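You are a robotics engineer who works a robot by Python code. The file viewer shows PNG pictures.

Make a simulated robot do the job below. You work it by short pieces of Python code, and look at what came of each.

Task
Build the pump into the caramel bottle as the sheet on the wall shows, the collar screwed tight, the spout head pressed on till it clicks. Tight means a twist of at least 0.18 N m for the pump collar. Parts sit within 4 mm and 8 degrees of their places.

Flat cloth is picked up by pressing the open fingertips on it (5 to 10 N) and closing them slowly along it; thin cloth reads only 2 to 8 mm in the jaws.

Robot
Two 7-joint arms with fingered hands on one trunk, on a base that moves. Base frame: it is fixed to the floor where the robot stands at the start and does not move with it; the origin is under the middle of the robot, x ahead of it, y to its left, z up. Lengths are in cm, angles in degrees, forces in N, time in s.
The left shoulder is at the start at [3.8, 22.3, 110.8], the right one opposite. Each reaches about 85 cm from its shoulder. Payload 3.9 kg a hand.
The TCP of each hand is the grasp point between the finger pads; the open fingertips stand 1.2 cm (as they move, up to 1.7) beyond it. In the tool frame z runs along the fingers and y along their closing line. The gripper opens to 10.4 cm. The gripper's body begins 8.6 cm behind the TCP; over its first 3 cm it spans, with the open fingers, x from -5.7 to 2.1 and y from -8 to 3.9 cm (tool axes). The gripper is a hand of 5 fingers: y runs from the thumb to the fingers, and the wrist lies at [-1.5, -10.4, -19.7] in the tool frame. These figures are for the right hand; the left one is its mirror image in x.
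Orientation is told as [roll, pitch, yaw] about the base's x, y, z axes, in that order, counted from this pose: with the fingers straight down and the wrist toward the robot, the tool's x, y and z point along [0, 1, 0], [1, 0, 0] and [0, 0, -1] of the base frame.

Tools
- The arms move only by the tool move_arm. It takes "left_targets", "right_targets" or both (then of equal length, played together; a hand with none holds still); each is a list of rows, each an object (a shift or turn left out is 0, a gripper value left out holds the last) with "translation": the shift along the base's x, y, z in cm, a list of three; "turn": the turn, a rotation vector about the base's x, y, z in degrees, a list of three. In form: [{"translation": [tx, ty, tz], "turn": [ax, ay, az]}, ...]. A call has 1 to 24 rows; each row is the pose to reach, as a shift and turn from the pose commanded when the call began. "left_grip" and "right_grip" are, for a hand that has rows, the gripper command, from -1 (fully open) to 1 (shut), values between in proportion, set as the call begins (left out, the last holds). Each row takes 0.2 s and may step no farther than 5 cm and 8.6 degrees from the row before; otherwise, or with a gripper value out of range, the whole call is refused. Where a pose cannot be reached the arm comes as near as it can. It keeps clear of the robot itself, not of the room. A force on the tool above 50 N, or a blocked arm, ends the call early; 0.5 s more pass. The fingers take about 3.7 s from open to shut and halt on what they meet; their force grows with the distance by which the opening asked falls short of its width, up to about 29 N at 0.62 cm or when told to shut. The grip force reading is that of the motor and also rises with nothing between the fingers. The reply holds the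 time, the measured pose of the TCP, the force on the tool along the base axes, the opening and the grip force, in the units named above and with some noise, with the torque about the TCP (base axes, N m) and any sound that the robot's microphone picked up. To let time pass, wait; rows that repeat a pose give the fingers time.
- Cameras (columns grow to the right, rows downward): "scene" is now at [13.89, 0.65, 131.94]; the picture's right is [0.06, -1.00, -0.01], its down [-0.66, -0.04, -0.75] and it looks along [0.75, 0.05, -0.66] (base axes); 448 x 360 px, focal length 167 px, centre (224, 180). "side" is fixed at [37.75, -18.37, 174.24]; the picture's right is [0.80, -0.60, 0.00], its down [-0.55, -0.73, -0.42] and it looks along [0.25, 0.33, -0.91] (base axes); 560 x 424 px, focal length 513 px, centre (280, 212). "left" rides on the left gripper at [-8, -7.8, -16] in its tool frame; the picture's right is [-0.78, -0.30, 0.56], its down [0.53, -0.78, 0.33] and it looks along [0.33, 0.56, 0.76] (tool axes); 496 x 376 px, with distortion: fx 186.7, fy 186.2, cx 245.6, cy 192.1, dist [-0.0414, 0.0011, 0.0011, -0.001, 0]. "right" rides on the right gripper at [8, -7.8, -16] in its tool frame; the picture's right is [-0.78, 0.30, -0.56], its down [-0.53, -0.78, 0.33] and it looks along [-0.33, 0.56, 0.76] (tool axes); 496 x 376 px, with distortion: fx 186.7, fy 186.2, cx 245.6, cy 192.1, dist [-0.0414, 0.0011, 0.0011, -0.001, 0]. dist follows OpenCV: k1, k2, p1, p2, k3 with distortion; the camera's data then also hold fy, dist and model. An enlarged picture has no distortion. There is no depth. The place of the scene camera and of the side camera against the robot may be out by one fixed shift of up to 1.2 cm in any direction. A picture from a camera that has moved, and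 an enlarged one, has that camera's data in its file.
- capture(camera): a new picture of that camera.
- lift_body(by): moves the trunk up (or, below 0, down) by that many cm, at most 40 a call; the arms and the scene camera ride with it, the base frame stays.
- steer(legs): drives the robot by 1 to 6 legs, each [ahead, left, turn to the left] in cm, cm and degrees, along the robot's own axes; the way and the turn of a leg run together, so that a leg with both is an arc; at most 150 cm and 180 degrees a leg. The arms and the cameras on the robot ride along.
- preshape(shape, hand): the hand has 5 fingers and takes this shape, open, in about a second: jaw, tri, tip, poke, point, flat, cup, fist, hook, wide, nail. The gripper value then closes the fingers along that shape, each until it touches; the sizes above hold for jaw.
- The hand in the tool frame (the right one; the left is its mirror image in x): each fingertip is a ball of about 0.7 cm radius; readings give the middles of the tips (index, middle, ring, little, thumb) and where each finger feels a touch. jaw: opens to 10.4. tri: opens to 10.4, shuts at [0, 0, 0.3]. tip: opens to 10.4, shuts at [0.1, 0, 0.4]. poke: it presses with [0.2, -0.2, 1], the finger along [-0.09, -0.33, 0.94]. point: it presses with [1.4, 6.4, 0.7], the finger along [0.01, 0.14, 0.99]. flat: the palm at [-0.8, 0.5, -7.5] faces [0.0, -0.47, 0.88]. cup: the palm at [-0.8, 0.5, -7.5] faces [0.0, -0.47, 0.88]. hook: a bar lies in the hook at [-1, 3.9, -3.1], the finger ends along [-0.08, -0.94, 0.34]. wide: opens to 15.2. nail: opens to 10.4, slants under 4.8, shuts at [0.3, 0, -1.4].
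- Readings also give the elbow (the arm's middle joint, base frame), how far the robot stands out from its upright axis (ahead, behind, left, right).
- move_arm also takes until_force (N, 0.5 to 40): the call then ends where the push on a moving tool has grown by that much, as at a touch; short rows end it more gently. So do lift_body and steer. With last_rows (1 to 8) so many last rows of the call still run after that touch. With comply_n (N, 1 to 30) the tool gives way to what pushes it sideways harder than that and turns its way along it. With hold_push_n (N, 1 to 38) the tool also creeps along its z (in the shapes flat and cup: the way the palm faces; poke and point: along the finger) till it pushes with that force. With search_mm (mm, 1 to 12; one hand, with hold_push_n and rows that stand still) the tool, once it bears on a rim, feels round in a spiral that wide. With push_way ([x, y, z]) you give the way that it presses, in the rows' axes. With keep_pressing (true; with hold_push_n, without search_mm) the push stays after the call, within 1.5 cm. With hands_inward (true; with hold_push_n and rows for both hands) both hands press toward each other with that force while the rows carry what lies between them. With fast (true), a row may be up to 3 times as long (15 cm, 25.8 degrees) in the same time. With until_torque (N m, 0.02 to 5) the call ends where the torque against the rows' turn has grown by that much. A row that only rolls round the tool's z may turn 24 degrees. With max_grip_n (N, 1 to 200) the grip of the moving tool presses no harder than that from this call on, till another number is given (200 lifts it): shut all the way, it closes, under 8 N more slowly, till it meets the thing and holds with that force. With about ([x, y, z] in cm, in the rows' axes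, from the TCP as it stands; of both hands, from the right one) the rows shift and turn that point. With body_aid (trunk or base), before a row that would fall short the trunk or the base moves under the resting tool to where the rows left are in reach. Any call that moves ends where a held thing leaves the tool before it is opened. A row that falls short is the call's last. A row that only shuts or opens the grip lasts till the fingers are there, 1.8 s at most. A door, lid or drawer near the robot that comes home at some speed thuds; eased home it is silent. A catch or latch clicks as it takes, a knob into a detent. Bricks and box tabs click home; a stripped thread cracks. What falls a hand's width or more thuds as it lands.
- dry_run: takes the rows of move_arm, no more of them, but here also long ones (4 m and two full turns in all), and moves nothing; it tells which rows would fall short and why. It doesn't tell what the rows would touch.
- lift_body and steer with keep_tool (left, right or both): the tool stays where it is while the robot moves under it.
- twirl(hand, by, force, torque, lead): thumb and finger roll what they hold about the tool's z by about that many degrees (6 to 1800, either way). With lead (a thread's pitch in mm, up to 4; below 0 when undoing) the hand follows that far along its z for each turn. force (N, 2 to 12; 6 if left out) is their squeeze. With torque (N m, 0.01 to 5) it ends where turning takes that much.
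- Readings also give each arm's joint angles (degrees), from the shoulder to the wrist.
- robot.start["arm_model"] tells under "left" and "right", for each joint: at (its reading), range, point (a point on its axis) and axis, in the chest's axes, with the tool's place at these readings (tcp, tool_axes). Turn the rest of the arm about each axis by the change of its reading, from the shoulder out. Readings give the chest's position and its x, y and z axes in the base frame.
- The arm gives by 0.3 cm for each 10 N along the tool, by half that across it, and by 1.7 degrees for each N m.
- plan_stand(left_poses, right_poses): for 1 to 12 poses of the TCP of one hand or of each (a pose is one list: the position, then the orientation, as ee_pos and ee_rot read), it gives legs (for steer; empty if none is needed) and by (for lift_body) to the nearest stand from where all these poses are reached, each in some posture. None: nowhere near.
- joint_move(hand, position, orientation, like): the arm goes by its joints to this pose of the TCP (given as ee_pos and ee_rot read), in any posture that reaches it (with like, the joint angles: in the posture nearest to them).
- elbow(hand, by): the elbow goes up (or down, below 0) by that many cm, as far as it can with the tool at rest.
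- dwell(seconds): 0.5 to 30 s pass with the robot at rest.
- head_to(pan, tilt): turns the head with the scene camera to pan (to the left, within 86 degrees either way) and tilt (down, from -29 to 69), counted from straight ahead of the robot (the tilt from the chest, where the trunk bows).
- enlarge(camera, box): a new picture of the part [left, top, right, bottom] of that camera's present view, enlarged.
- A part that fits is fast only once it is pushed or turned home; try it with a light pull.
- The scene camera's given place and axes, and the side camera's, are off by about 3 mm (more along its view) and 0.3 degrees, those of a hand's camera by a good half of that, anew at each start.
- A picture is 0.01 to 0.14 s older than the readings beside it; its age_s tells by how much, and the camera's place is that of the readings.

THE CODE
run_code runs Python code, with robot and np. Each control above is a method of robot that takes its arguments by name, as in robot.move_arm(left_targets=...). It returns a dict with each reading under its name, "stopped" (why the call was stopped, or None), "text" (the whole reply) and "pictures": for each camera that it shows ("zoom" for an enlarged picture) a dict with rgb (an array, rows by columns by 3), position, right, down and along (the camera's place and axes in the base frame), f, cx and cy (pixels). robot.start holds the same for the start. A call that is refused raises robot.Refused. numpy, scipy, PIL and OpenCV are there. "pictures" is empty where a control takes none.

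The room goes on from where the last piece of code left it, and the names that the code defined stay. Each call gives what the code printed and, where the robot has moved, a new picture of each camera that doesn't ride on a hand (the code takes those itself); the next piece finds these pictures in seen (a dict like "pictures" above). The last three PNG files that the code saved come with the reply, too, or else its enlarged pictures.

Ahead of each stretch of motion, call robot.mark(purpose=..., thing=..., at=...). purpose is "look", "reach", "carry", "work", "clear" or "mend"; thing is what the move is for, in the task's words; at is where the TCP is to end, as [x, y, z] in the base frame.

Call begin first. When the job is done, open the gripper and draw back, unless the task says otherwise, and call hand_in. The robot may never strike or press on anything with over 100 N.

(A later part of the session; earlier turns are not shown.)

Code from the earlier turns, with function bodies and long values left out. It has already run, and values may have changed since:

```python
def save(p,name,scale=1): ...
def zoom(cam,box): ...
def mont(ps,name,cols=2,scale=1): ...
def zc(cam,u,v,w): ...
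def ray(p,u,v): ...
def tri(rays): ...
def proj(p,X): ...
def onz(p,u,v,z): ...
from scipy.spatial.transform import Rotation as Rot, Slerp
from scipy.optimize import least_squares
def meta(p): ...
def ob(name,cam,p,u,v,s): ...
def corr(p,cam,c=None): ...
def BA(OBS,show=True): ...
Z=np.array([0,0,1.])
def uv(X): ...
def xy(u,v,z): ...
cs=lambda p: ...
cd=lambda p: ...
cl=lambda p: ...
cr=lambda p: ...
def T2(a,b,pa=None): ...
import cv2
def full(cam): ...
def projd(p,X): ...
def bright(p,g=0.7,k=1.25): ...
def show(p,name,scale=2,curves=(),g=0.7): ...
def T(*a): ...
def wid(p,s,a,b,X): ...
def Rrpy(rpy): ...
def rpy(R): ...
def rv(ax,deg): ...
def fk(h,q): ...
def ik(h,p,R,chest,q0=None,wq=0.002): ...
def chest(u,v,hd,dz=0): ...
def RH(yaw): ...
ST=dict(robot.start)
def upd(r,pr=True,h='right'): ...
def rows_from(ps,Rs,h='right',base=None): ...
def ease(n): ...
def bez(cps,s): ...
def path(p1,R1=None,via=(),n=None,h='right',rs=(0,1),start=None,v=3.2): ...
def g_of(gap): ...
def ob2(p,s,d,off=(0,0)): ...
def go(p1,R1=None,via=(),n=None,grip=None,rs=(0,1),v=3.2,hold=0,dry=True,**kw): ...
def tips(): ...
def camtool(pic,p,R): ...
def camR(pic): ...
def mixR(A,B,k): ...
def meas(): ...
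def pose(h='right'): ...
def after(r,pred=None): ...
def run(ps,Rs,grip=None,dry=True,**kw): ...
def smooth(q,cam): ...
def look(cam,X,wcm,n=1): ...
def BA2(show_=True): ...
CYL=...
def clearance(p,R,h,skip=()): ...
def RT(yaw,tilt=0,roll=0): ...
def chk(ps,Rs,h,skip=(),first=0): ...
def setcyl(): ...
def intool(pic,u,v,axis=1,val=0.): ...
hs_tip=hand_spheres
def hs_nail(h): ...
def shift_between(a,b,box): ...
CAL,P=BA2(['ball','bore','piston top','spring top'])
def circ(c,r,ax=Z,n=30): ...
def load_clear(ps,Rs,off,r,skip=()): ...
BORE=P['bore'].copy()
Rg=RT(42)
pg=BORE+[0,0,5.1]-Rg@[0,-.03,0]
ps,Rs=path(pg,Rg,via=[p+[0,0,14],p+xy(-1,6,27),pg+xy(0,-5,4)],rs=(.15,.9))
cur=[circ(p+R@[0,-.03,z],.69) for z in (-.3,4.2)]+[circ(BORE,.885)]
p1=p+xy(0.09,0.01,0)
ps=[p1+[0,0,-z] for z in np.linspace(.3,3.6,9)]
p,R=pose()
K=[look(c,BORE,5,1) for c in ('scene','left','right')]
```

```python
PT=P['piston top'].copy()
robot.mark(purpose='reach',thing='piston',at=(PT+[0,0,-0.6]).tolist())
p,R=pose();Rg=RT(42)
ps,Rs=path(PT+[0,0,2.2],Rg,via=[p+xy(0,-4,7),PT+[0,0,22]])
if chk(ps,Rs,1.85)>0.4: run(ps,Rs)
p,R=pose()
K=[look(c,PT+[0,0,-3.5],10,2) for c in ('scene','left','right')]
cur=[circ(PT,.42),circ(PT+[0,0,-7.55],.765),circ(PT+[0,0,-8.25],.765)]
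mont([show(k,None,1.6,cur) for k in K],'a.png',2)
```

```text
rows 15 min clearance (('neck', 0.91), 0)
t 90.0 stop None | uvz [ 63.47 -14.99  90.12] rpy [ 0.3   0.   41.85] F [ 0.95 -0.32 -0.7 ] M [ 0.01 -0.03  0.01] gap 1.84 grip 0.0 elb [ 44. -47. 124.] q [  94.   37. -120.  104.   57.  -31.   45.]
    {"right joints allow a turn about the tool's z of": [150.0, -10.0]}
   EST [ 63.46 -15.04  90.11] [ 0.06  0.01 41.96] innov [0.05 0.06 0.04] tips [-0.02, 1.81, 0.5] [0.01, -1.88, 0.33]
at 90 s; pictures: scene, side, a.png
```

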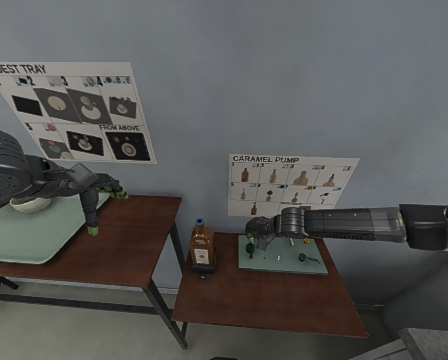

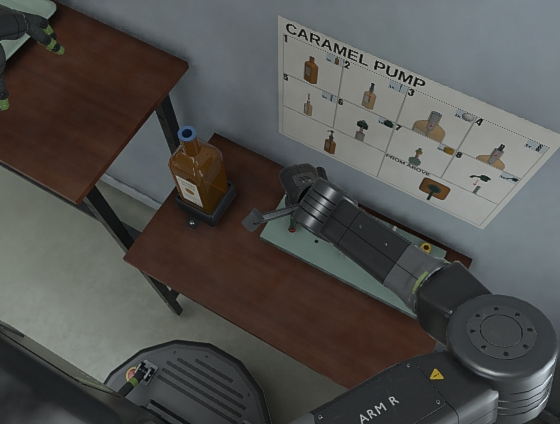

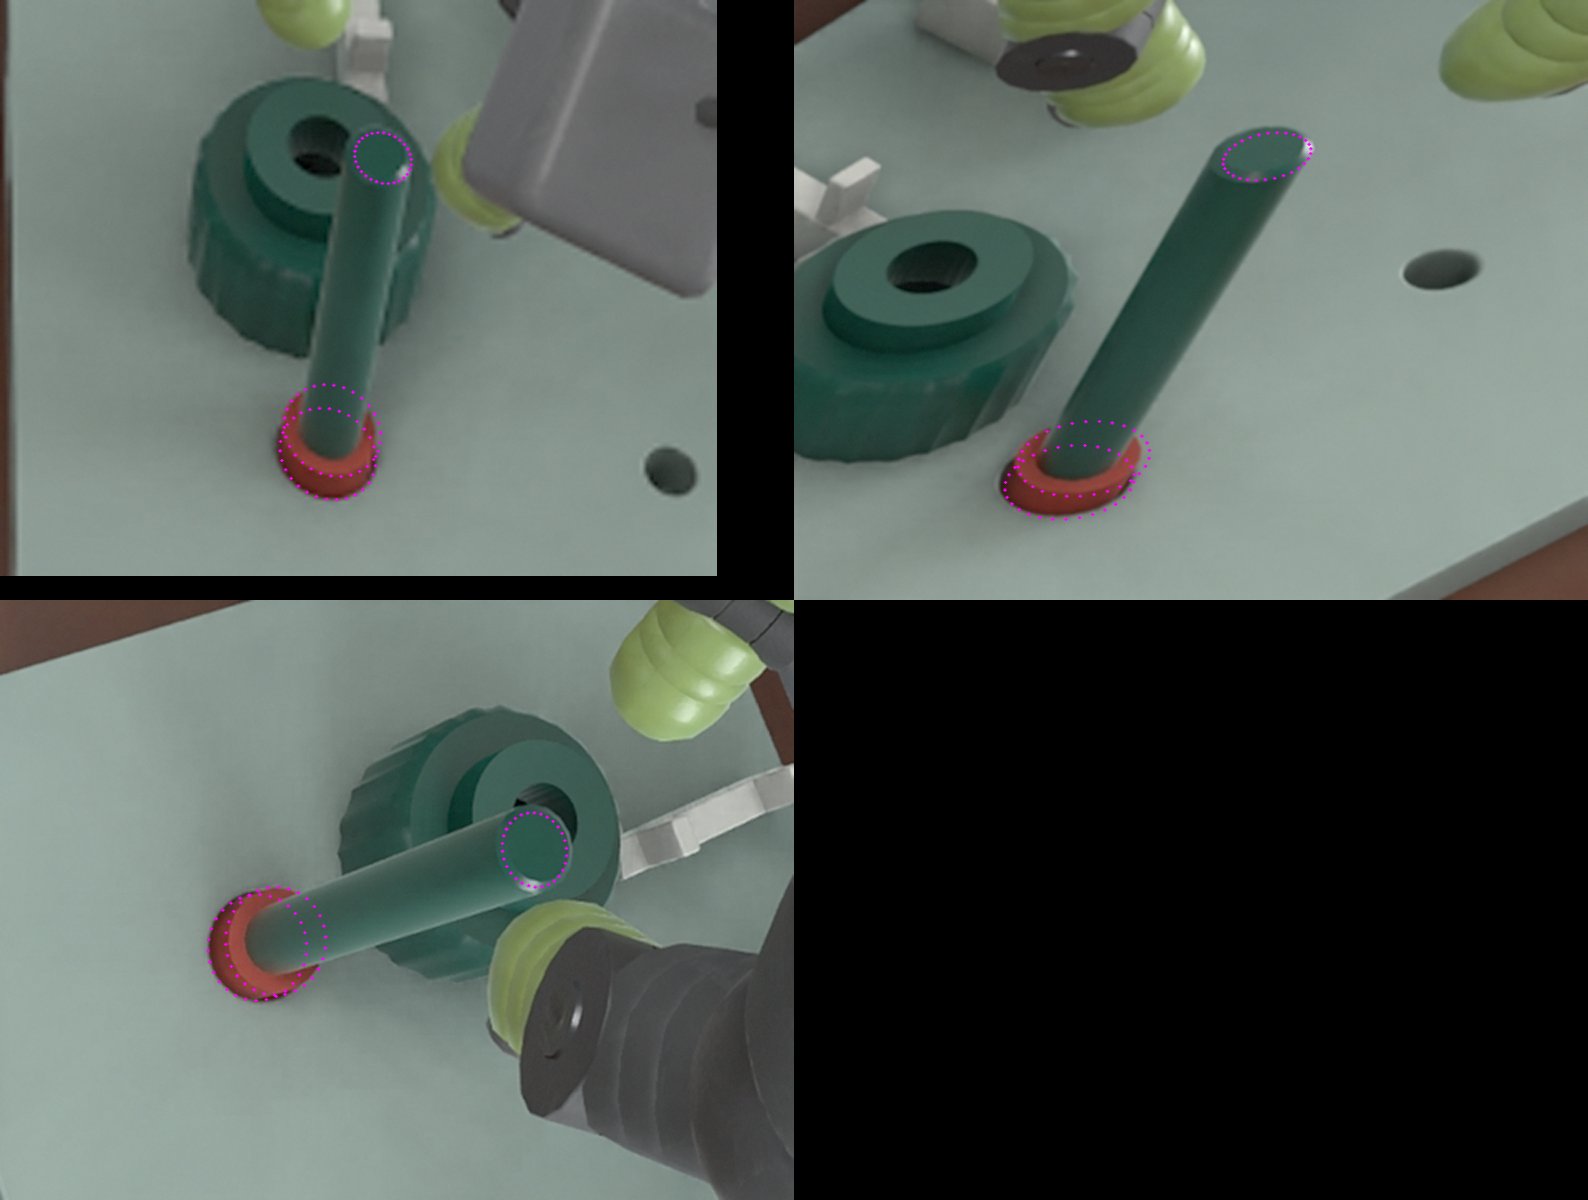

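```python
p,R=pose()
pg=PT+xy(0.01,0.02,-1.0)-Rg@[.03,-.02,.35]
go(pg,Rg,n=5)
p,R=pose()
run([p],[R],grip=1,max_grip_n=12)
p,R=pose();H0=look('right',p+R@[0,0,3.5],9,1)
if 0.2<ST['right_finger_gap']<1.2 and ST['right_grip_force']>3:
    robot.mark(purpose='carry',thing='piston',at=(P['bore']+[0,0,6]).tolist())
    go(p+[0,0,2.5],R,n=5,until_force=5)
p,R=pose();H1=look('right',p+R@[0,0,3.5],9,1)
cur=[circ(p+R@[.03,-.02,z],r) for z,r in ((-.65,.42),(6.9,.765),(8,.765))]
HL=look('left',p+R@[0,0,4.5],10,1);HS=look('scene',p+R@[0,0,4.5],10,1)
mont([show(H0,None,1.6),show(H1,None,1.6,cur),show(HL,None,1.6,cur),show(HS,None,1.6,cur)],'a.png')
```

```text
t 91.5 stop None | uvz [ 63.32 -15.01  87.24] rpy [ 0.2   0.   41.85] F [-0.18 -0.9   0.1 ] M [-0.    0.04 -0.01] gap 1.84 grip 0.0 elb [ 45. -47. 122.] q [  91.   36. -120.  102.   53.  -30.   48.]
    {"right joints allow a turn about the tool's z of": [160.0, -10.0]}
   EST [ 63.46 -15.05  87.25] [ 0.03  0.02 41.95] innov [-0.11  0.01 -0.  ] tips [-0.02, 1.81, 0.5] [0.01, -1.88, 0.33]
t 92.8 stop None | uvz [ 63.3  -15.04  87.22] rpy [ 0.2   0.   41.85] F [ 0.72  0.88 -0.2 ] M [-0.01 -0.04  0.  ] gap 0.44 grip 5.2 elb [ 45. -47. 122.] q [  90.   36. -120.  102.   53.  -30.   48.]
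    {'left_mean force': [0.01, 0.02, -0.4], 'right_mean force': [0.09, 0.12, -0.05], 'right_touch': [[0.1, 0.26, 0.35], None, None, None, [-0.08, -0.75, 0.19]], "right joints allow a turn about the tool's z of": [160.0, -10.0]}
   EST [ 63.43 -15.05  87.24] [ 0.06  0.03 41.92] innov [-0.1  -0.03 -0.02] tips [0.18, 0.74, 0.42] [-0.09, -1.25, 0.31]
t 94.2 stop None | uvz [ 63.35 -14.99  89.79] rpy [ 0.2   0.   41.85] F [-0.72  0.1  -0.3 ] M [ 0.02 -0.01  0.01] gap 0.45 grip 5.7 elb [ 44. -47. 123.] q [  94.   37. -120.  104.   57.  -31.   46.]
    {'right_touch': [[0.02, 0.28, 0.44], None, None, None, [-0.14, -0.73, 0.27]], "right joints allow a turn about the tool's z of": [150.0, -10.0]}
   EST [ 63.43 -15.04  89.75] [ 0.08  0.04 41.89] innov [0.   0.03 0.04] tips [0.16, 0.81, 0.31] [-0.03, -1.3, 0.36]
at 94 s; pictures: scene, side, a.png
```

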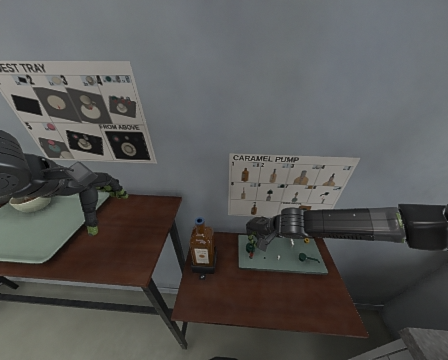

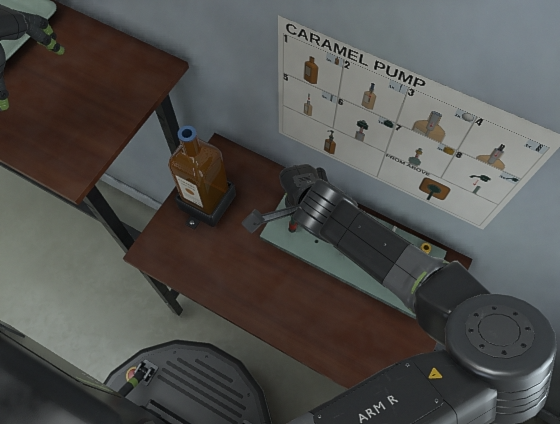

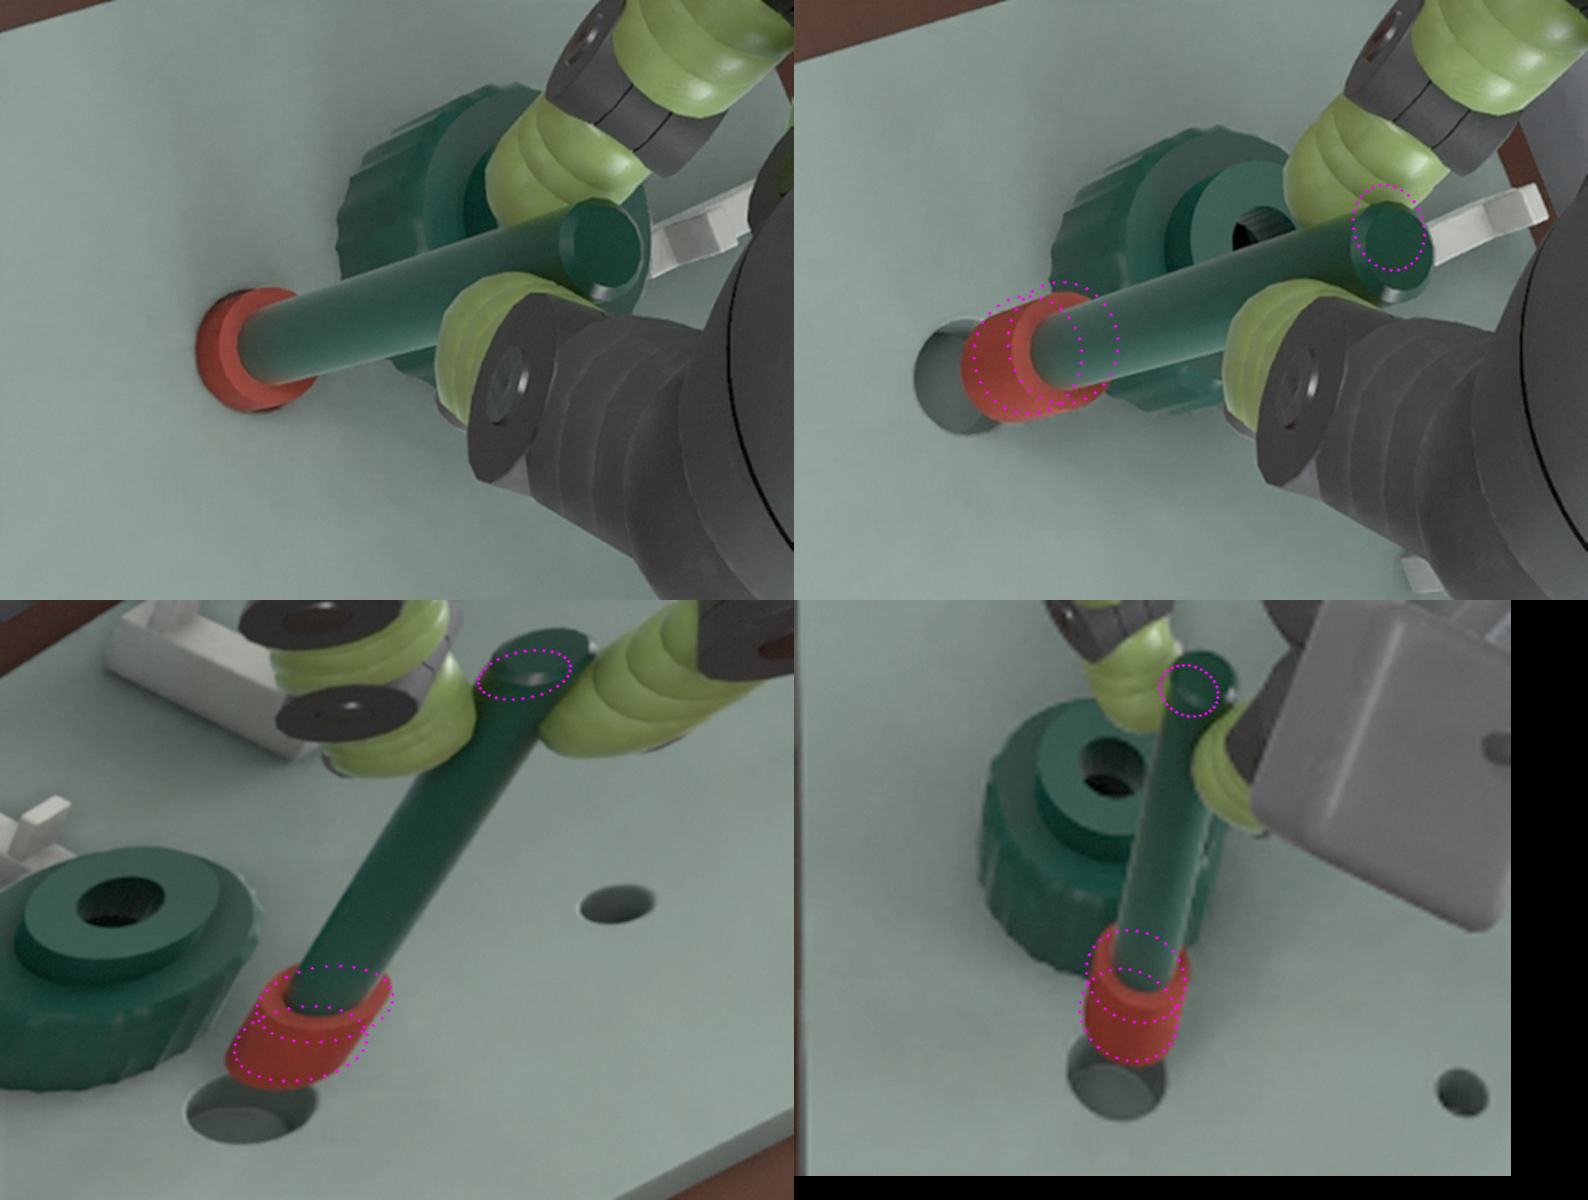

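```python
CYL.pop('piston')
p,R=pose();Rg=RT(42)
pg=BORE+xy(0.03,0,.65)-Rg@[0,-.08,8.4]
ps,Rs=path(pg,Rg,via=[p+[0,0,14],p+xy(-1,4,27),pg+xy(0,-4,4)])
if load_clear(ps,Rs,[0,0,8.4],.8)>.5 and chk(ps,Rs,1.2)>1:
    run(ps,Rs)
p,R=pose()
K=[look(c,BORE+[0,0,1.2],5,2) for c in ('scene','left','right','side')]
cur=[circ(p+R@[0,-.08,z],.765) for z in (6.65,8.4)]+[circ(BORE,.885)]
mont([show(k,None,1.5,cur) for k in K],'a.png',2)
```

```text
load clearance (np.float64(0.64), 'neck', 17)
rows 18 min clearance (('wall', 6.95), 0)
t 98.3 stop None | uvz [ 61.1    3.8  112.81] rpy [ 0.2   0.1  41.85] F [ 0.32 -0.25 -0.3 ] M [ 0.    0.   -0.04] gap 0.44 grip 5.6 elb [ 46. -33. 139.] q [ 120.   11. -108.   96.   91.  -48.   48.]
    {'right_touch': [[0.13, 0.43, 0.45], None, None, None, [0.04, -0.58, 0.26]], "right joints allow a turn about the tool's z of": [90.0, -120.0]}
   EST [ 61.09   3.82 112.86] [ 0.03  0.05 41.96] innov [0.03 0.   0.07] tips [0.18, 0.81, 0.45] [0.17, -1.17, 0.27]
at 98 s; pictures: scene, side, a.png
```

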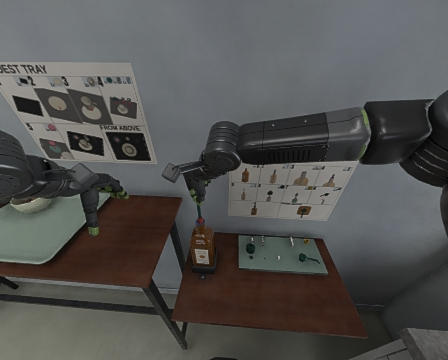

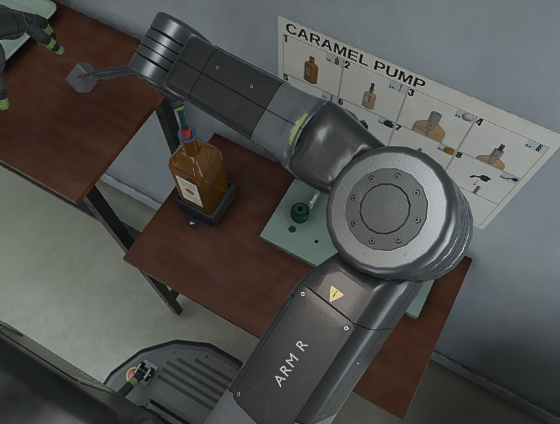

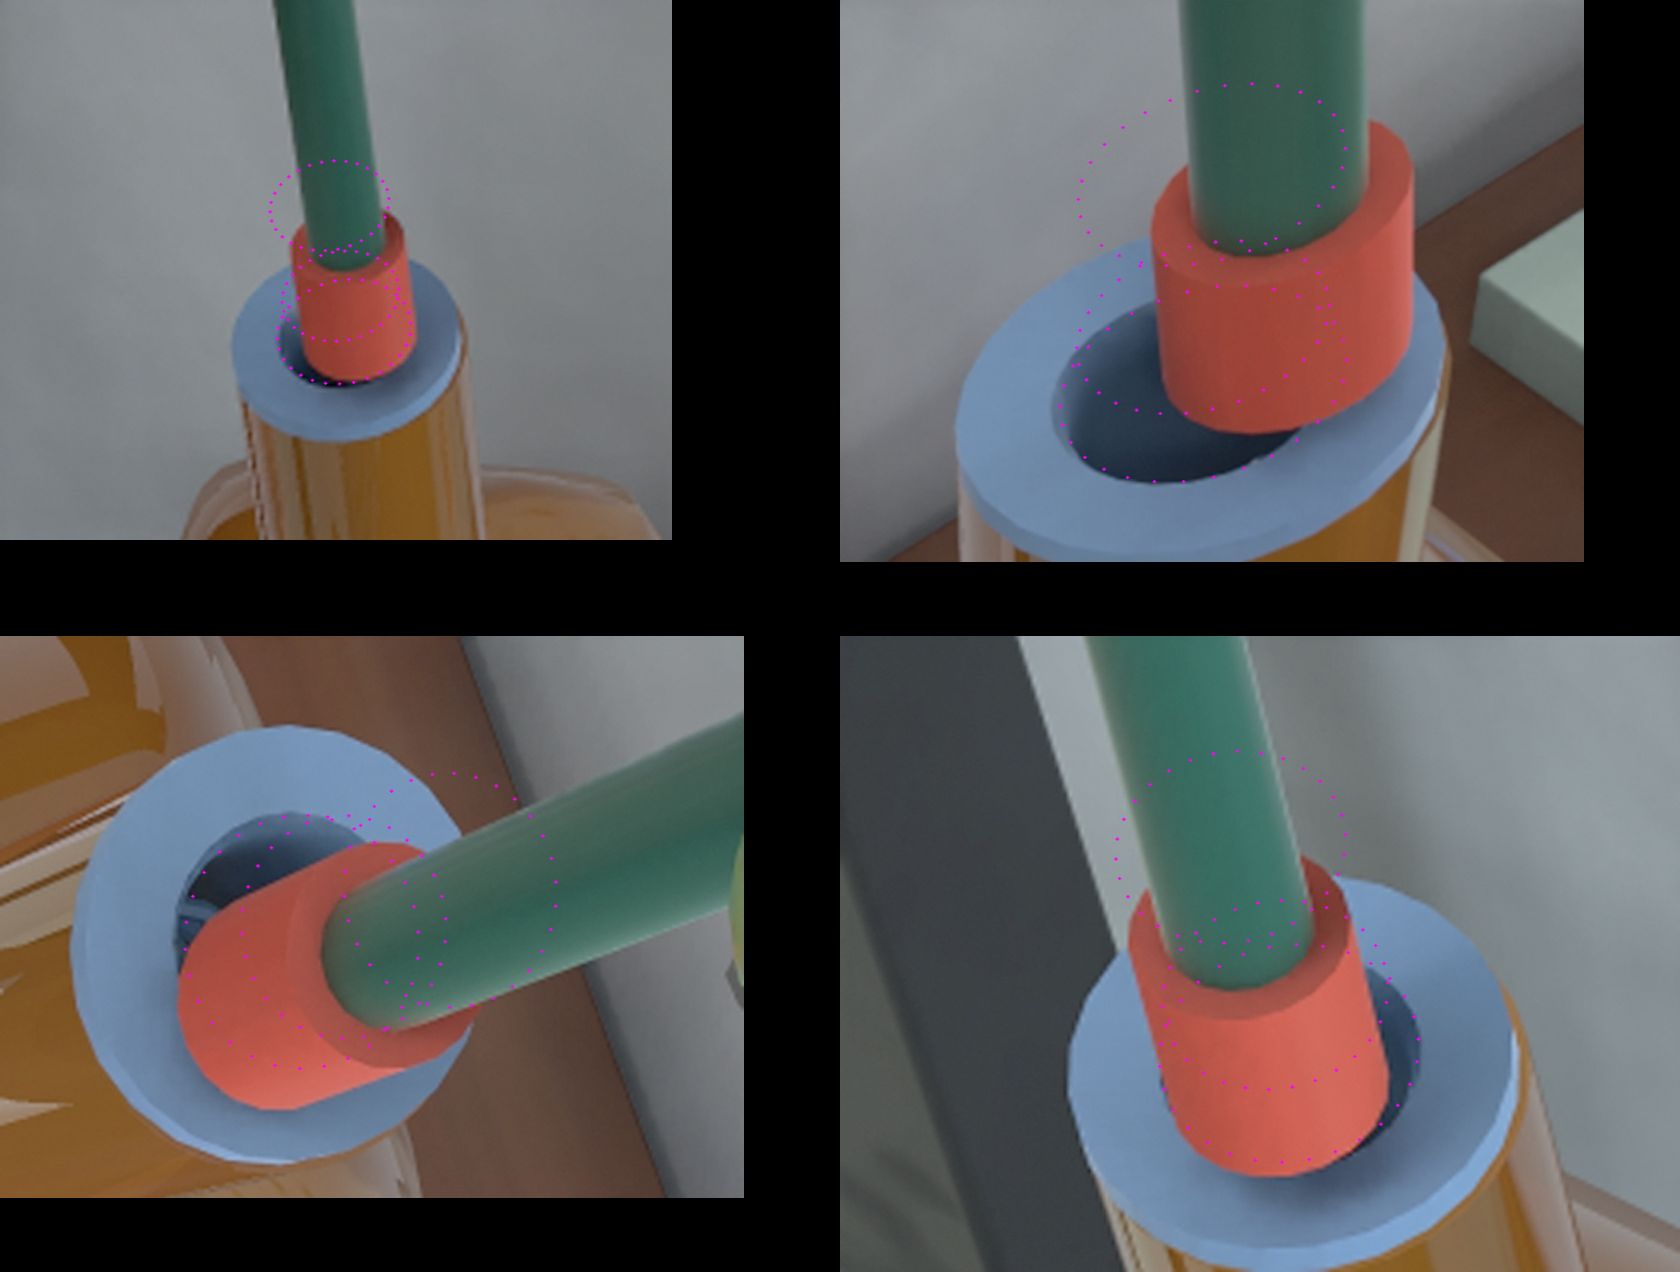

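```python
def masks(p):
    a=cv2.GaussianBlur(np.array(p['rgb'],np.float32),(0,0),.8);r,g,b=a[...,0],a[...,1],a[...,2];s=r+g+b+1e-3
    return {'red':(r>1.55*g)&(b>0.62*g)&(r/s>.46),'blue':(b>1.22*r)&(b>1.09*g),'green':(g>1.3*r)&(g>b),'yellow':(r>1.7*b)&(g>1.5*b)&(g>0.72*r)}
def biggest(m,pt=None):
    n,l,st,c=cv2.connectedComponentsWithStats(m.astype(np.uint8))
    k=1+np.argmax(st[1:,4]) if pt is None or l[int(pt[1]),int(pt[0])]==0 else l[int(pt[1]),int(pt[0])]
    return l==k
def hullpts(m,excl=None,tol=1.5):
    m=cv2.morphologyEx(m.astype(np.uint8),cv2.MORPH_OPEN,np.ones((3,3)))
    cs_,_=cv2.findContours(m,cv2.RETR_EXTERNAL,cv2.CHAIN_APPROX_NONE);c=np.vstack([a[:,0] for a in cs_ if len(a)>40])
    h=cv2.convexHull(c);keep=np.array([cv2.pointPolygonTest(h,(float(x),float(y)),True)<tol for x,y in c])
    H_,W_=m.shape;keep&=(c[:,0]>1)&(c[:,1]>1)&(c[:,0]<W_-2)&(c[:,1]<H_-2)
    if excl is not None: keep&=~cv2.dilate(excl.astype(np.uint8),np.ones((9,9))).astype(bool)[c[:,1],c[:,0]]
    return c[keep]+0.5
from scipy.spatial import ConvexHull
def sdist(pic,model,pts_):
    e=ConvexHull(proj(pic,model)).equations
    return (pts_@e[:,:2].T+e[:,2]).max(1)
def fit(pics,ptss,modelf,x0,prior=None):
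    def f(x):
        M=modelf(x);r=[sdist(p,M,q)*(100/len(q))**.5 for p,q in zip(pics,ptss)]
        return np.concatenate(r+([prior(x)] if prior else []))
    s=least_squares(f,x0,loss='cauchy',f_scale=6,diff_step=None,x_scale=.1);s=least_squares(f,s.x,loss='cauchy',f_scale=1,x_scale=.1)
    return s.x,[round(float(np.median(np.abs(sdist(p,modelf(s.x),q)))),2) for p,q in zip(pics,ptss)]
def register(pic,pts_,M):
    s=least_squares(lambda d:sdist(pic,M,pts_-d),[0.,0.],loss='cauchy',f_scale=3);s=least_squares(lambda d:sdist(pic,M,pts_-d),s.x,loss='cauchy',f_scale=1)
    q=dict(pic);q['cx']+=s.x[0];q['cy']+=s.x[1];print('  reg',pic['cam'],s.x,round(float(np.median(np.abs(s.fun))),2));return q
FL=lambda c:np.vstack([circ(c,1.51,n=48),circ(c-[0,0,.3],1.51,n=48)])
def piston_fit(ax):
    K=[look(c,BORE+[0,0,1.2],5.5,2) for c in ('scene','left','right','side')]
    Ms=[masks(k) for k in K]
    Kr=[register(k,hullpts(m['blue'],m['red']|m['green']),FL(BORE)) for k,m in zip(K,Ms)]
    pr=[hullpts(biggest(m['red']),m['green']) for m in Ms]
    mf=lambda x:np.vstack([circ(BORE+x[:3],x[3],ax,48),circ(BORE+x[:3]+ax*x[5],x[4],ax,48),circ(BORE+x[:3]+ax*.15,x[4],ax,48)])
    x,e=fit(Kr,pr,mf,np.array([0,0,.5,.7,.75,1.6]))
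    im=[show(k,None,1,[mf(x),FL(BORE)]) for k in Kr];mont(im,'a.png')
    print('foot',uv(x[:3]),x[3:],e);return BORE+x[:3]
p,R=pose()
foot=piston_fit(Z)
KT=[look(c,p+R@[0,0,-.5],5,1) for c in ('scene','left','right')]
mont([show(k,None,1) for k in KT],'b.png',3)
```

```text
reg scene [0.47 2.19] 0.28
  reg left [-5.65 -0.76] 0.41
  reg right [-6.2  -1.19] 0.35
  reg side [1.25 4.62] 0.63
foot [-0.43 -0.3   0.47] [0.73 0.73 1.76] [0.55, 3.36, 1.79, 0.97]
at 98 s; pictures: a.png, b.png
```

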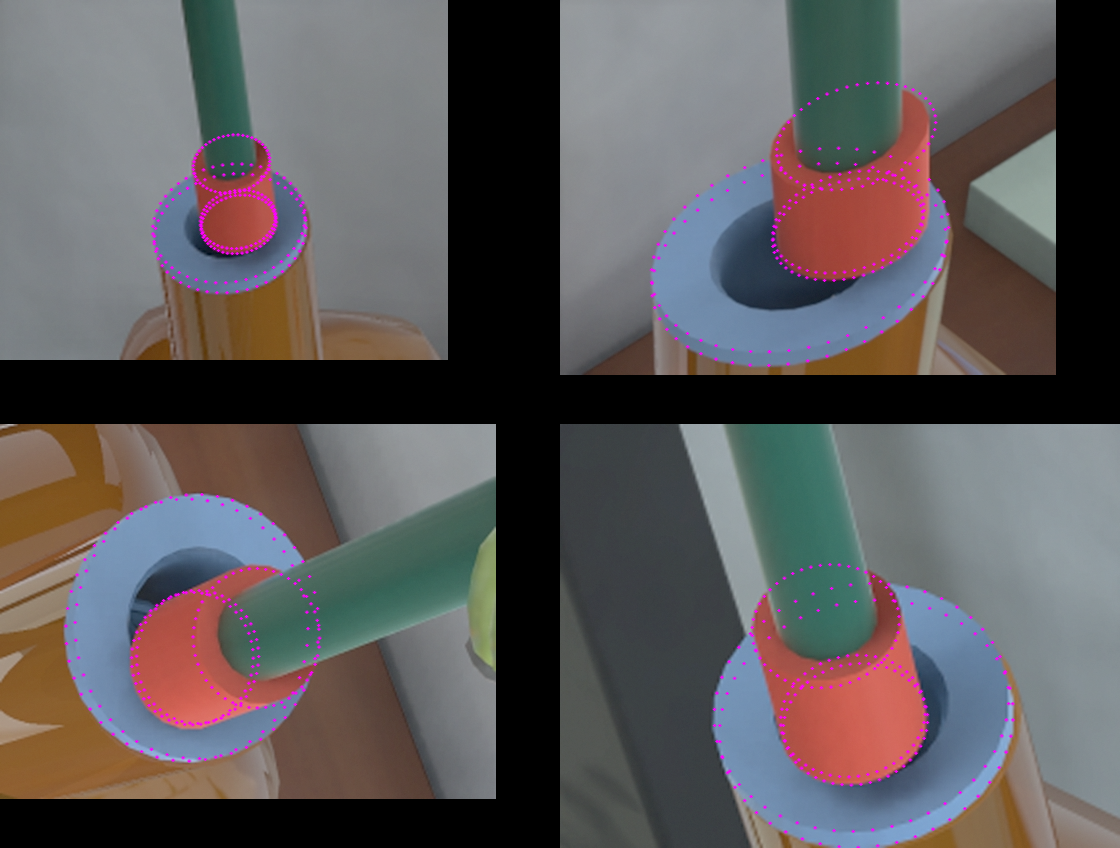

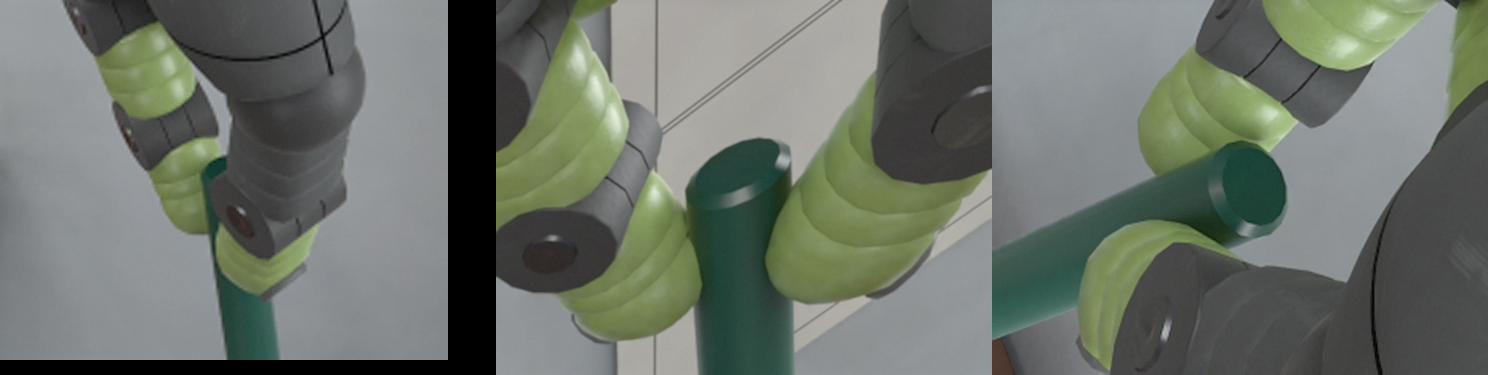

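```python
p,R=pose()
top,e=tri([ray(KT[1],740-496,167),ray(KT[2],1254-992,186)]);print(uv(top),e,R.T@(top-p))
ax=(top-foot)/np.linalg.norm(top-foot);foot=piston_fit(ax);ax=(top-foot)/np.linalg.norm(top-foot)
print('len',np.linalg.norm(top-foot),'tilt',np.degrees(uv(ax)[:2]))
def align(ax): 
    w=np.cross(ax,Z);return Rot.from_rotvec(w/np.linalg.norm(w)*np.arcsin(np.linalg.norm(w))).as_matrix()
Q=align(ax);ft=R.T@(foot-p)
R1=Q@R;p1=BORE+[0,0,.25]-R1@ft
go(p1,R1,n=4)
foot=piston_fit(Z)
```

```text
[ 61.06   3.8  113.68] [0.03, 0.03] [-0.   -0.03 -0.82]
  reg scene [0.47 2.18] 0.3
  reg left [-5.65 -0.73] 0.41
  reg right [-6.23 -1.18] 0.33
  reg side [1.27 4.6 ] 0.66
foot [-0.47 -0.33  0.5 ] [0.73 0.73 1.71] [0.49, 0.35, 0.43, 0.54]
len 9.41415455008899 tilt [3.32 2.21]
t 99.3 stop None | uvz [ 61.11   3.91 112.7 ] rpy [-0.8  -4.1  42.25] F [-0.36 -0.06  0.5 ] M [-0.04  0.03  0.04] gap 0.44 grip 5.8 elb [ 45. -34. 139.] q [ 120.   12. -109.  100.   83.  -45.   54.]
    {'right_touch': [[0.15, 0.38, 0.36], None, None, None, [-0.01, -0.56, 0.29]], "right joints allow a turn about the tool's z of": [100.0, -130.0]}
   EST [ 61.07   3.84 112.65] [-0.62 -3.94 42.05] innov [0.02 0.07 0.01] tips [0.18, 0.81, 0.45] [0.17, -1.17, 0.27]
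  reg scene [-0.43  1.11] 0.31
  reg left [-7.6 -2.3] 0.46
  reg right [-1.4   3.67] 0.37
  reg side [0.88 4.64] 0.86
foot [-0.04  0.08  0.22] [0.73 0.72 1.75] [0.52, 0.43, 0.53, 0.37]
at 99 s; pictures: scene, side, a.png
```

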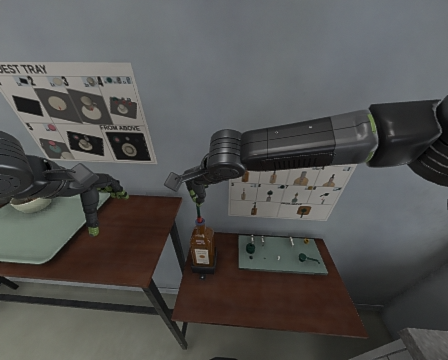

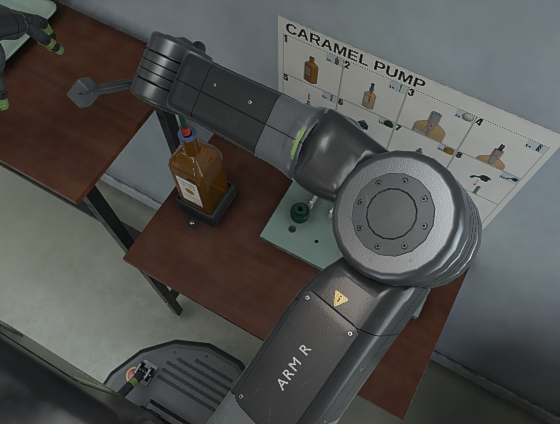

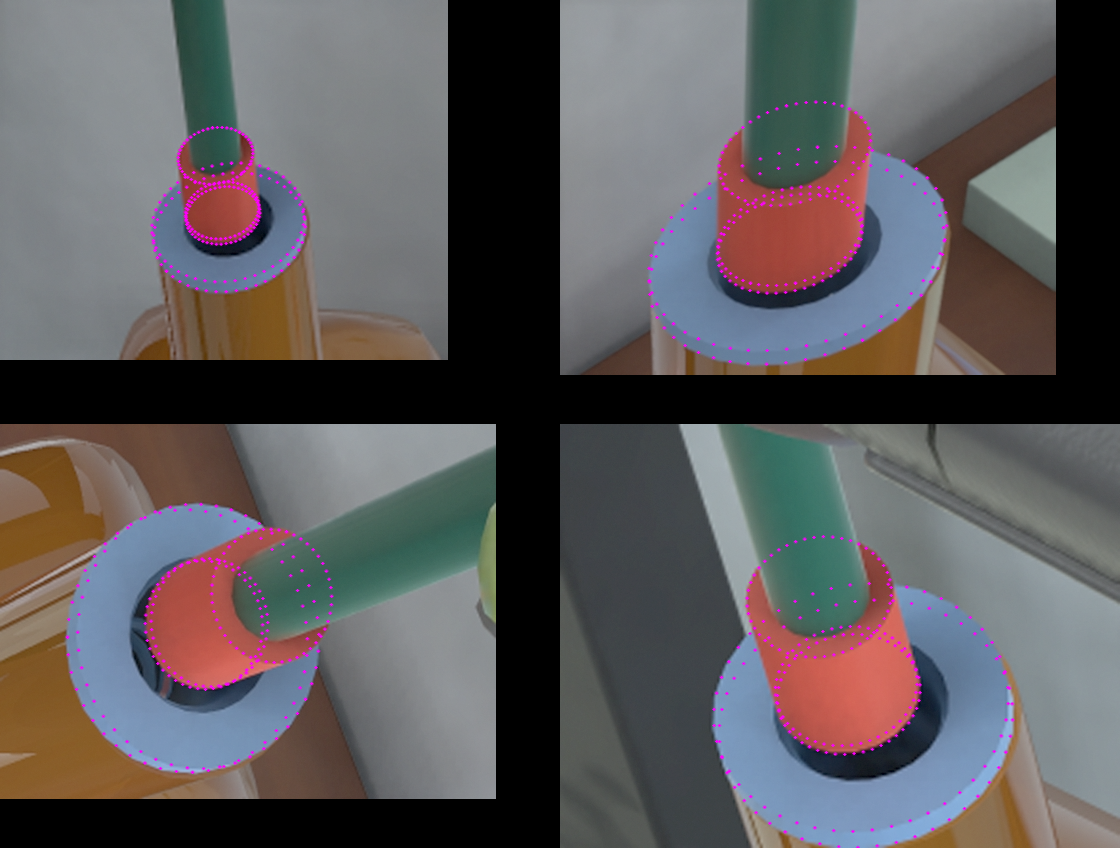

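```python
p,R=pose()
p1=p+xy(0.04,-0.08,0)
ps=[p1+[0,0,-z] for z in np.linspace(.1,2.15,8)]
r=run(ps,[R]*8,until_force=2.5)
p,R=pose()
K=[look(c,BORE+[0,0,1],7,1) for c in ('scene','left','right')]
mont([show(k,None,1.1) for k in K],'a.png',3)
```

```text
t 101.8 stop stopped in row 8 (right hand): the force on the tool changed by as much as was asked; the commanded pose now lies on the row's line, as far along as the tool got | uvz [ 61.11   3.81 110.64] rpy [-0.8  -4.1  42.25] F [-0.26 -0.1   0.5 ] M [-0.02 -0.02 -0.03] gap 0.38 grip 6.9 elb [ 46. -34. 138.] q [ 118.   12. -110.  101.   80.  -44.   57.]
    {'right_touch': [[0.08, 0.27, 0.46], None, None, None, [-0.03, -0.56, 0.33]], "right joints allow a turn about the tool's z of": [110.0, -130.0], 'stopped in row 8 (right hand)': "the force on the tool changed by as much as was asked; the commanded pose now lies on the row's line, as far along as the tool got"}
   EST [ 61.16   3.78 110.65] [-0.79 -4.07 42.18] innov [0.05 0.01 0.16] tips [0.05, 0.78, 0.52] [0.17, -1.17, 0.27]
at 102 s; pictures: scene, side, a.png
```

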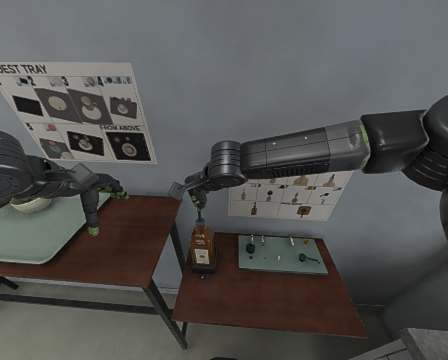

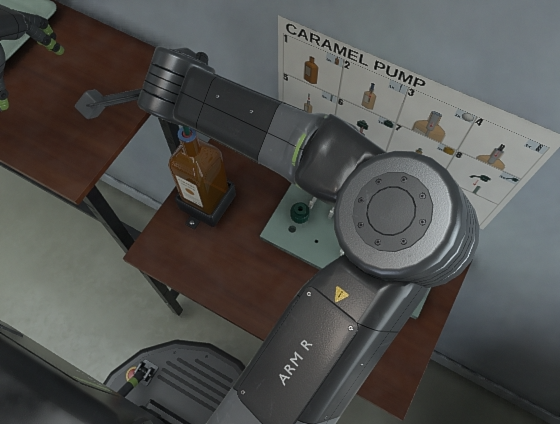

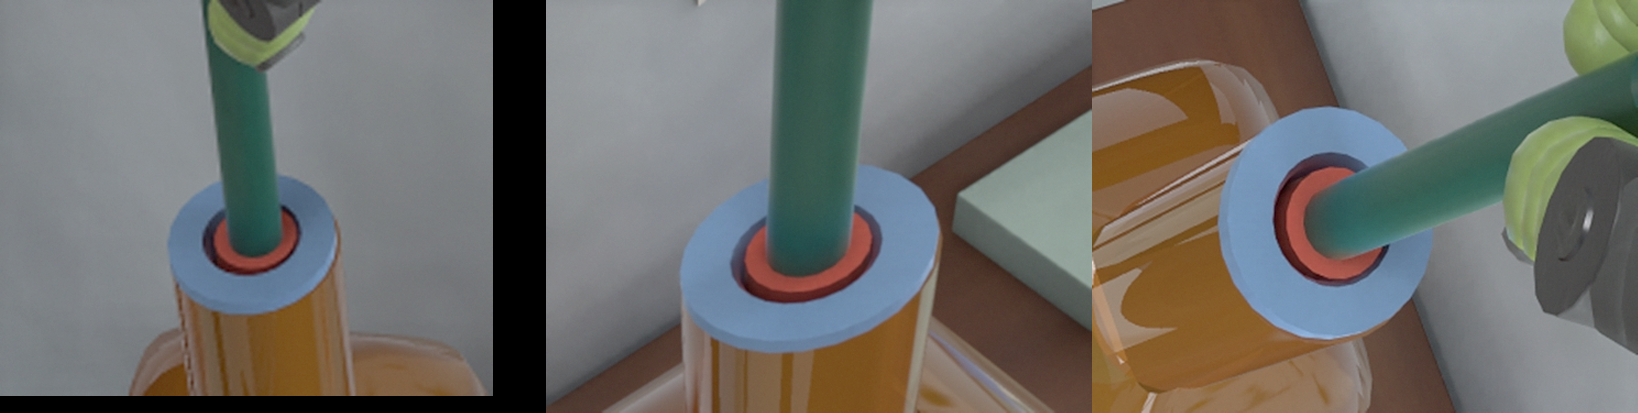

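```python
p,R=pose()
robot.mark(purpose='clear',thing='piston',at=(p+[0,0,3.5]).tolist())
run([p],[R],grip=g_of(3.2),max_grip_n=30)
go(p+xy(0,-.3,3.6),R,n=4)
COL=xy(66.98,-14.95,82.72)
robot.mark(purpose='reach',thing='pump collar',at=(COL+[0,0,-1.3]).tolist())
r=after(robot.preshape(shape='tri',hand='right'),pose());print(r['right_fingertips'])
K=[look(c,BORE+[0,0,4],10,1) for c in ('scene','left','right','side')]
mont([show(k,None,1.3,[circ(BORE+[0,0,7.65],.42),circ(BORE,.885)]) for k in K],'a.png',2)
```

```text
t 103.5 stop None | uvz [ 61.12   3.79 110.59] rpy [-0.6  -4.2  42.15] F [-0.47 -0.56 -1.  ] M [-0.02  0.04  0.01] gap 3.3 grip 0.1 elb [ 46. -34. 138.] q [ 118.   12. -110.  101.   79.  -44.   57.]
    {'left_mean force': [-0.05, -0.1, 0.09], 'right_mean force': [-0.06, -0.02, 0.45], "right joints allow a turn about the tool's z of": [110.0, -130.0]}
   EST [ 61.17   3.78 110.63] [-0.73 -4.09 42.15] innov [ 0.01 -0.   -0.05] tips [0.04, 2.3, 0.32] [-0.05, -2.63, 0.32]
t 104.8 stop None | uvz [ 61.12   3.46 114.41] rpy [-0.8  -4.1  42.25] F [-0.98 -0.22 -0.9 ] M [ 0.03 -0.01  0.04] gap 3.3 grip 0.1 elb [ 45. -34. 139.] q [ 121.   14. -107.   99.   86.  -47.   52.]
    {"right joints allow a turn about the tool's z of": [100.0, -120.0]}
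   EST [ 61.16   3.46 114.3 ] [-0.78 -4.07 42.19] innov [-0.01 -0.04  0.12] tips [0.04, 2.3, 0.32] [-0.05, -2.63, 0.32]
t 105.7 stop None | uvz [ 61.1    3.46 114.38] rpy [-0.8  -4.1  42.25] F [-1.    0.45  0.4 ] M [-0.01 -0.04 -0.02] gap 10.16 grip 0.0 elb [ 45. -34. 139.] q [ 121.   14. -107.   99.   86.  -47.   52.]
   EST [ 61.15   3.46 114.32] [-0.77 -4.07 42.2 ] innov [-0.02 -0.03  0.05] tips [0.85, 5.47, 0.45] [0.04, -5.88, 0.15]
[[0.85, 5.47, 0.45], [-0.94, 5.5, 0.51], [-2.45, -0.68, -5.63], [-3.59, -0.76, -6.16], [0.04, -5.88, 0.15]]
at 106 s; pictures: scene, side, a.png
```

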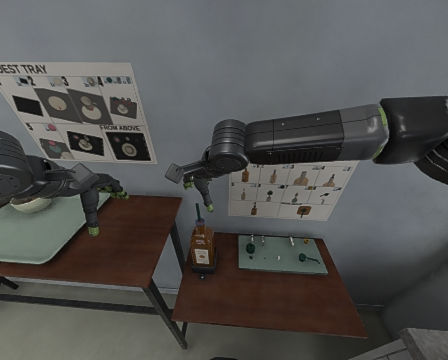

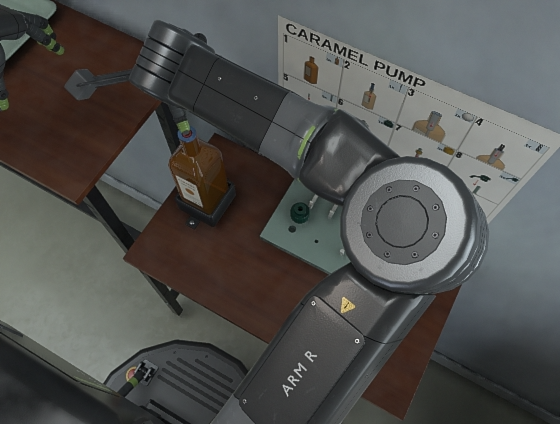

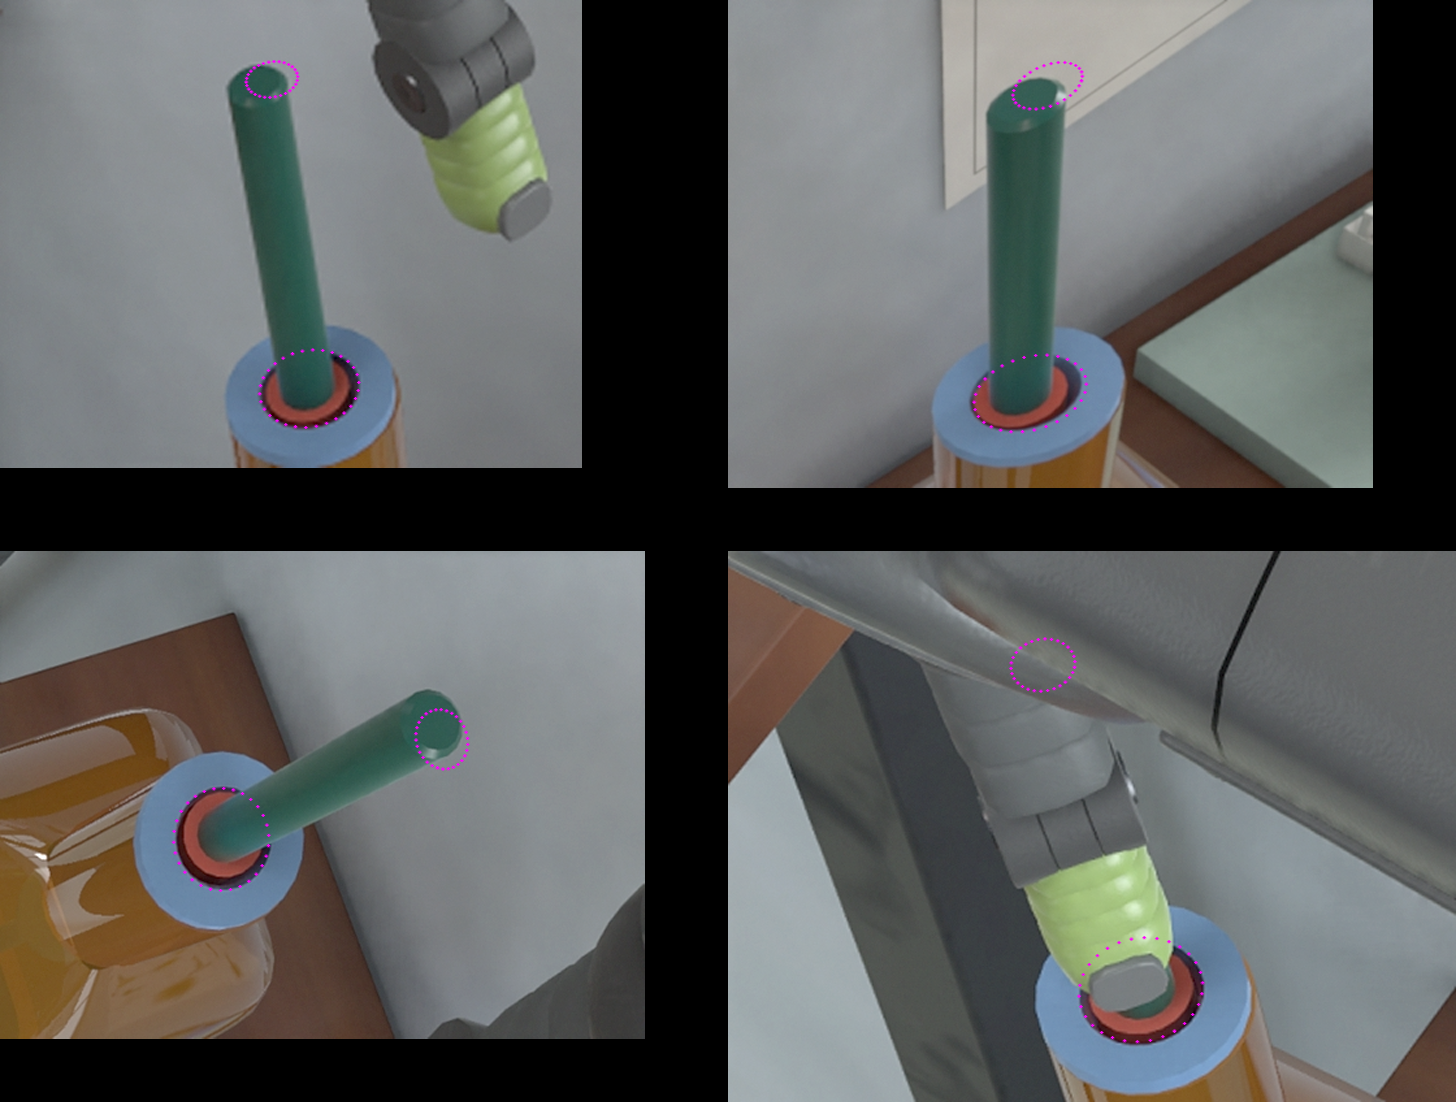

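```python
print('stem top',T((K[0],1.3,258,82),(K[1],1.3,1026-728,99),(K[2],1.3,434,722-551)))
def hs_tri(h):
    ch=[[((.85,h,.35),.75),((.9,h+.7,-1.2),1.1),((.9,h+1.2,-3),1.2),((.9,2.5,-6.8),1.5),((.9,-1,-10),1.5)],
        [((0,-h,.35),.8),((0,-h-.8,-1.8),1.2),((0,-2.3-.5*h,-4.8),1.7),((.3,-3,-9.5),2.1)],
        [((-.9,h,.35),.75),((-.9,h+.7,-1.2),1.1),((-.9,h+1.4,-3),1.2),((-.9,2.5,-6.8),1.5)]]
    S=hs_tip(h);out=[]
    for c in ch:
        for (a,ra),(b,rb) in zip(c[:-1],c[1:]):
            for t in np.linspace(0,1,5): out.append(np.r_[np.array(a)*(1-t)+np.array(b)*t,ra*(1-t)+rb*t])
    S[:len(out)]=out;return S
hand_spheres=hs_tri;CYL['stem']=(61.05,3.95,.6,111.5)
p,R=pose();Rg=RT(75)
ps,Rs=path(COL+[0,0,2.6],Rg,via=[p+xy(0,-14,5),COL+xy(-2,-2,26)])
if chk(ps,Rs,3.3)>1 and chk(ps[:8],Rs[:8],5.5)>1: run(ps,Rs,grip=g_of(5.0))
print(ST['right_fingertips'])
p,R=pose()
K=[look(c,COL+[0,0,-1],9,2) for c in ('scene','left','right')]+[look('scene',p+R@[0,0,-4],18,1)]
cur=[circ(COL,.543),circ(COL,1.19),circ(COL+[0,0,-3.09],1.95)]
mont([show(k,None,1.6,cur) for k in K],'a.png',2)
```

```text
stem top (array([ 61.05,   4.03, 111.34]), [0.03, 0.04, 0.02])
rows 20 min clearance (('boss', 2.26), 19)
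rows 8 min clearance (('stem', 4.01), 2)
t 110.2 stop None | uvz [ 67.08 -14.9   85.28] rpy [-0.2   0.3  74.85] F [-0.57 -0.29 -0.2 ] M [0.   0.01 0.  ] gap 4.95 grip 0.1 elb [ 45. -44. 117.] q [  78.   32. -103.   76.  111.  -38.  -46.]
    {"right joints allow a turn about the tool's z of": [10.0, -70.0]}
   EST [ 67.02 -14.94  85.31] [-0.07  0.1  74.97] innov [ 0.11  0.05 -0.02] tips [0.92, 3.26, 0.38] [0.03, -3.2, 0.29]
[[0.92, 3.26, 0.38], [-0.9, 3.26, 0.42], [-2.5, -0.68, -5.54], [-3.59, -0.76, -6.16], [0.03, -3.2, 0.29]]
at 110 s; pictures: scene, side, a.png
```

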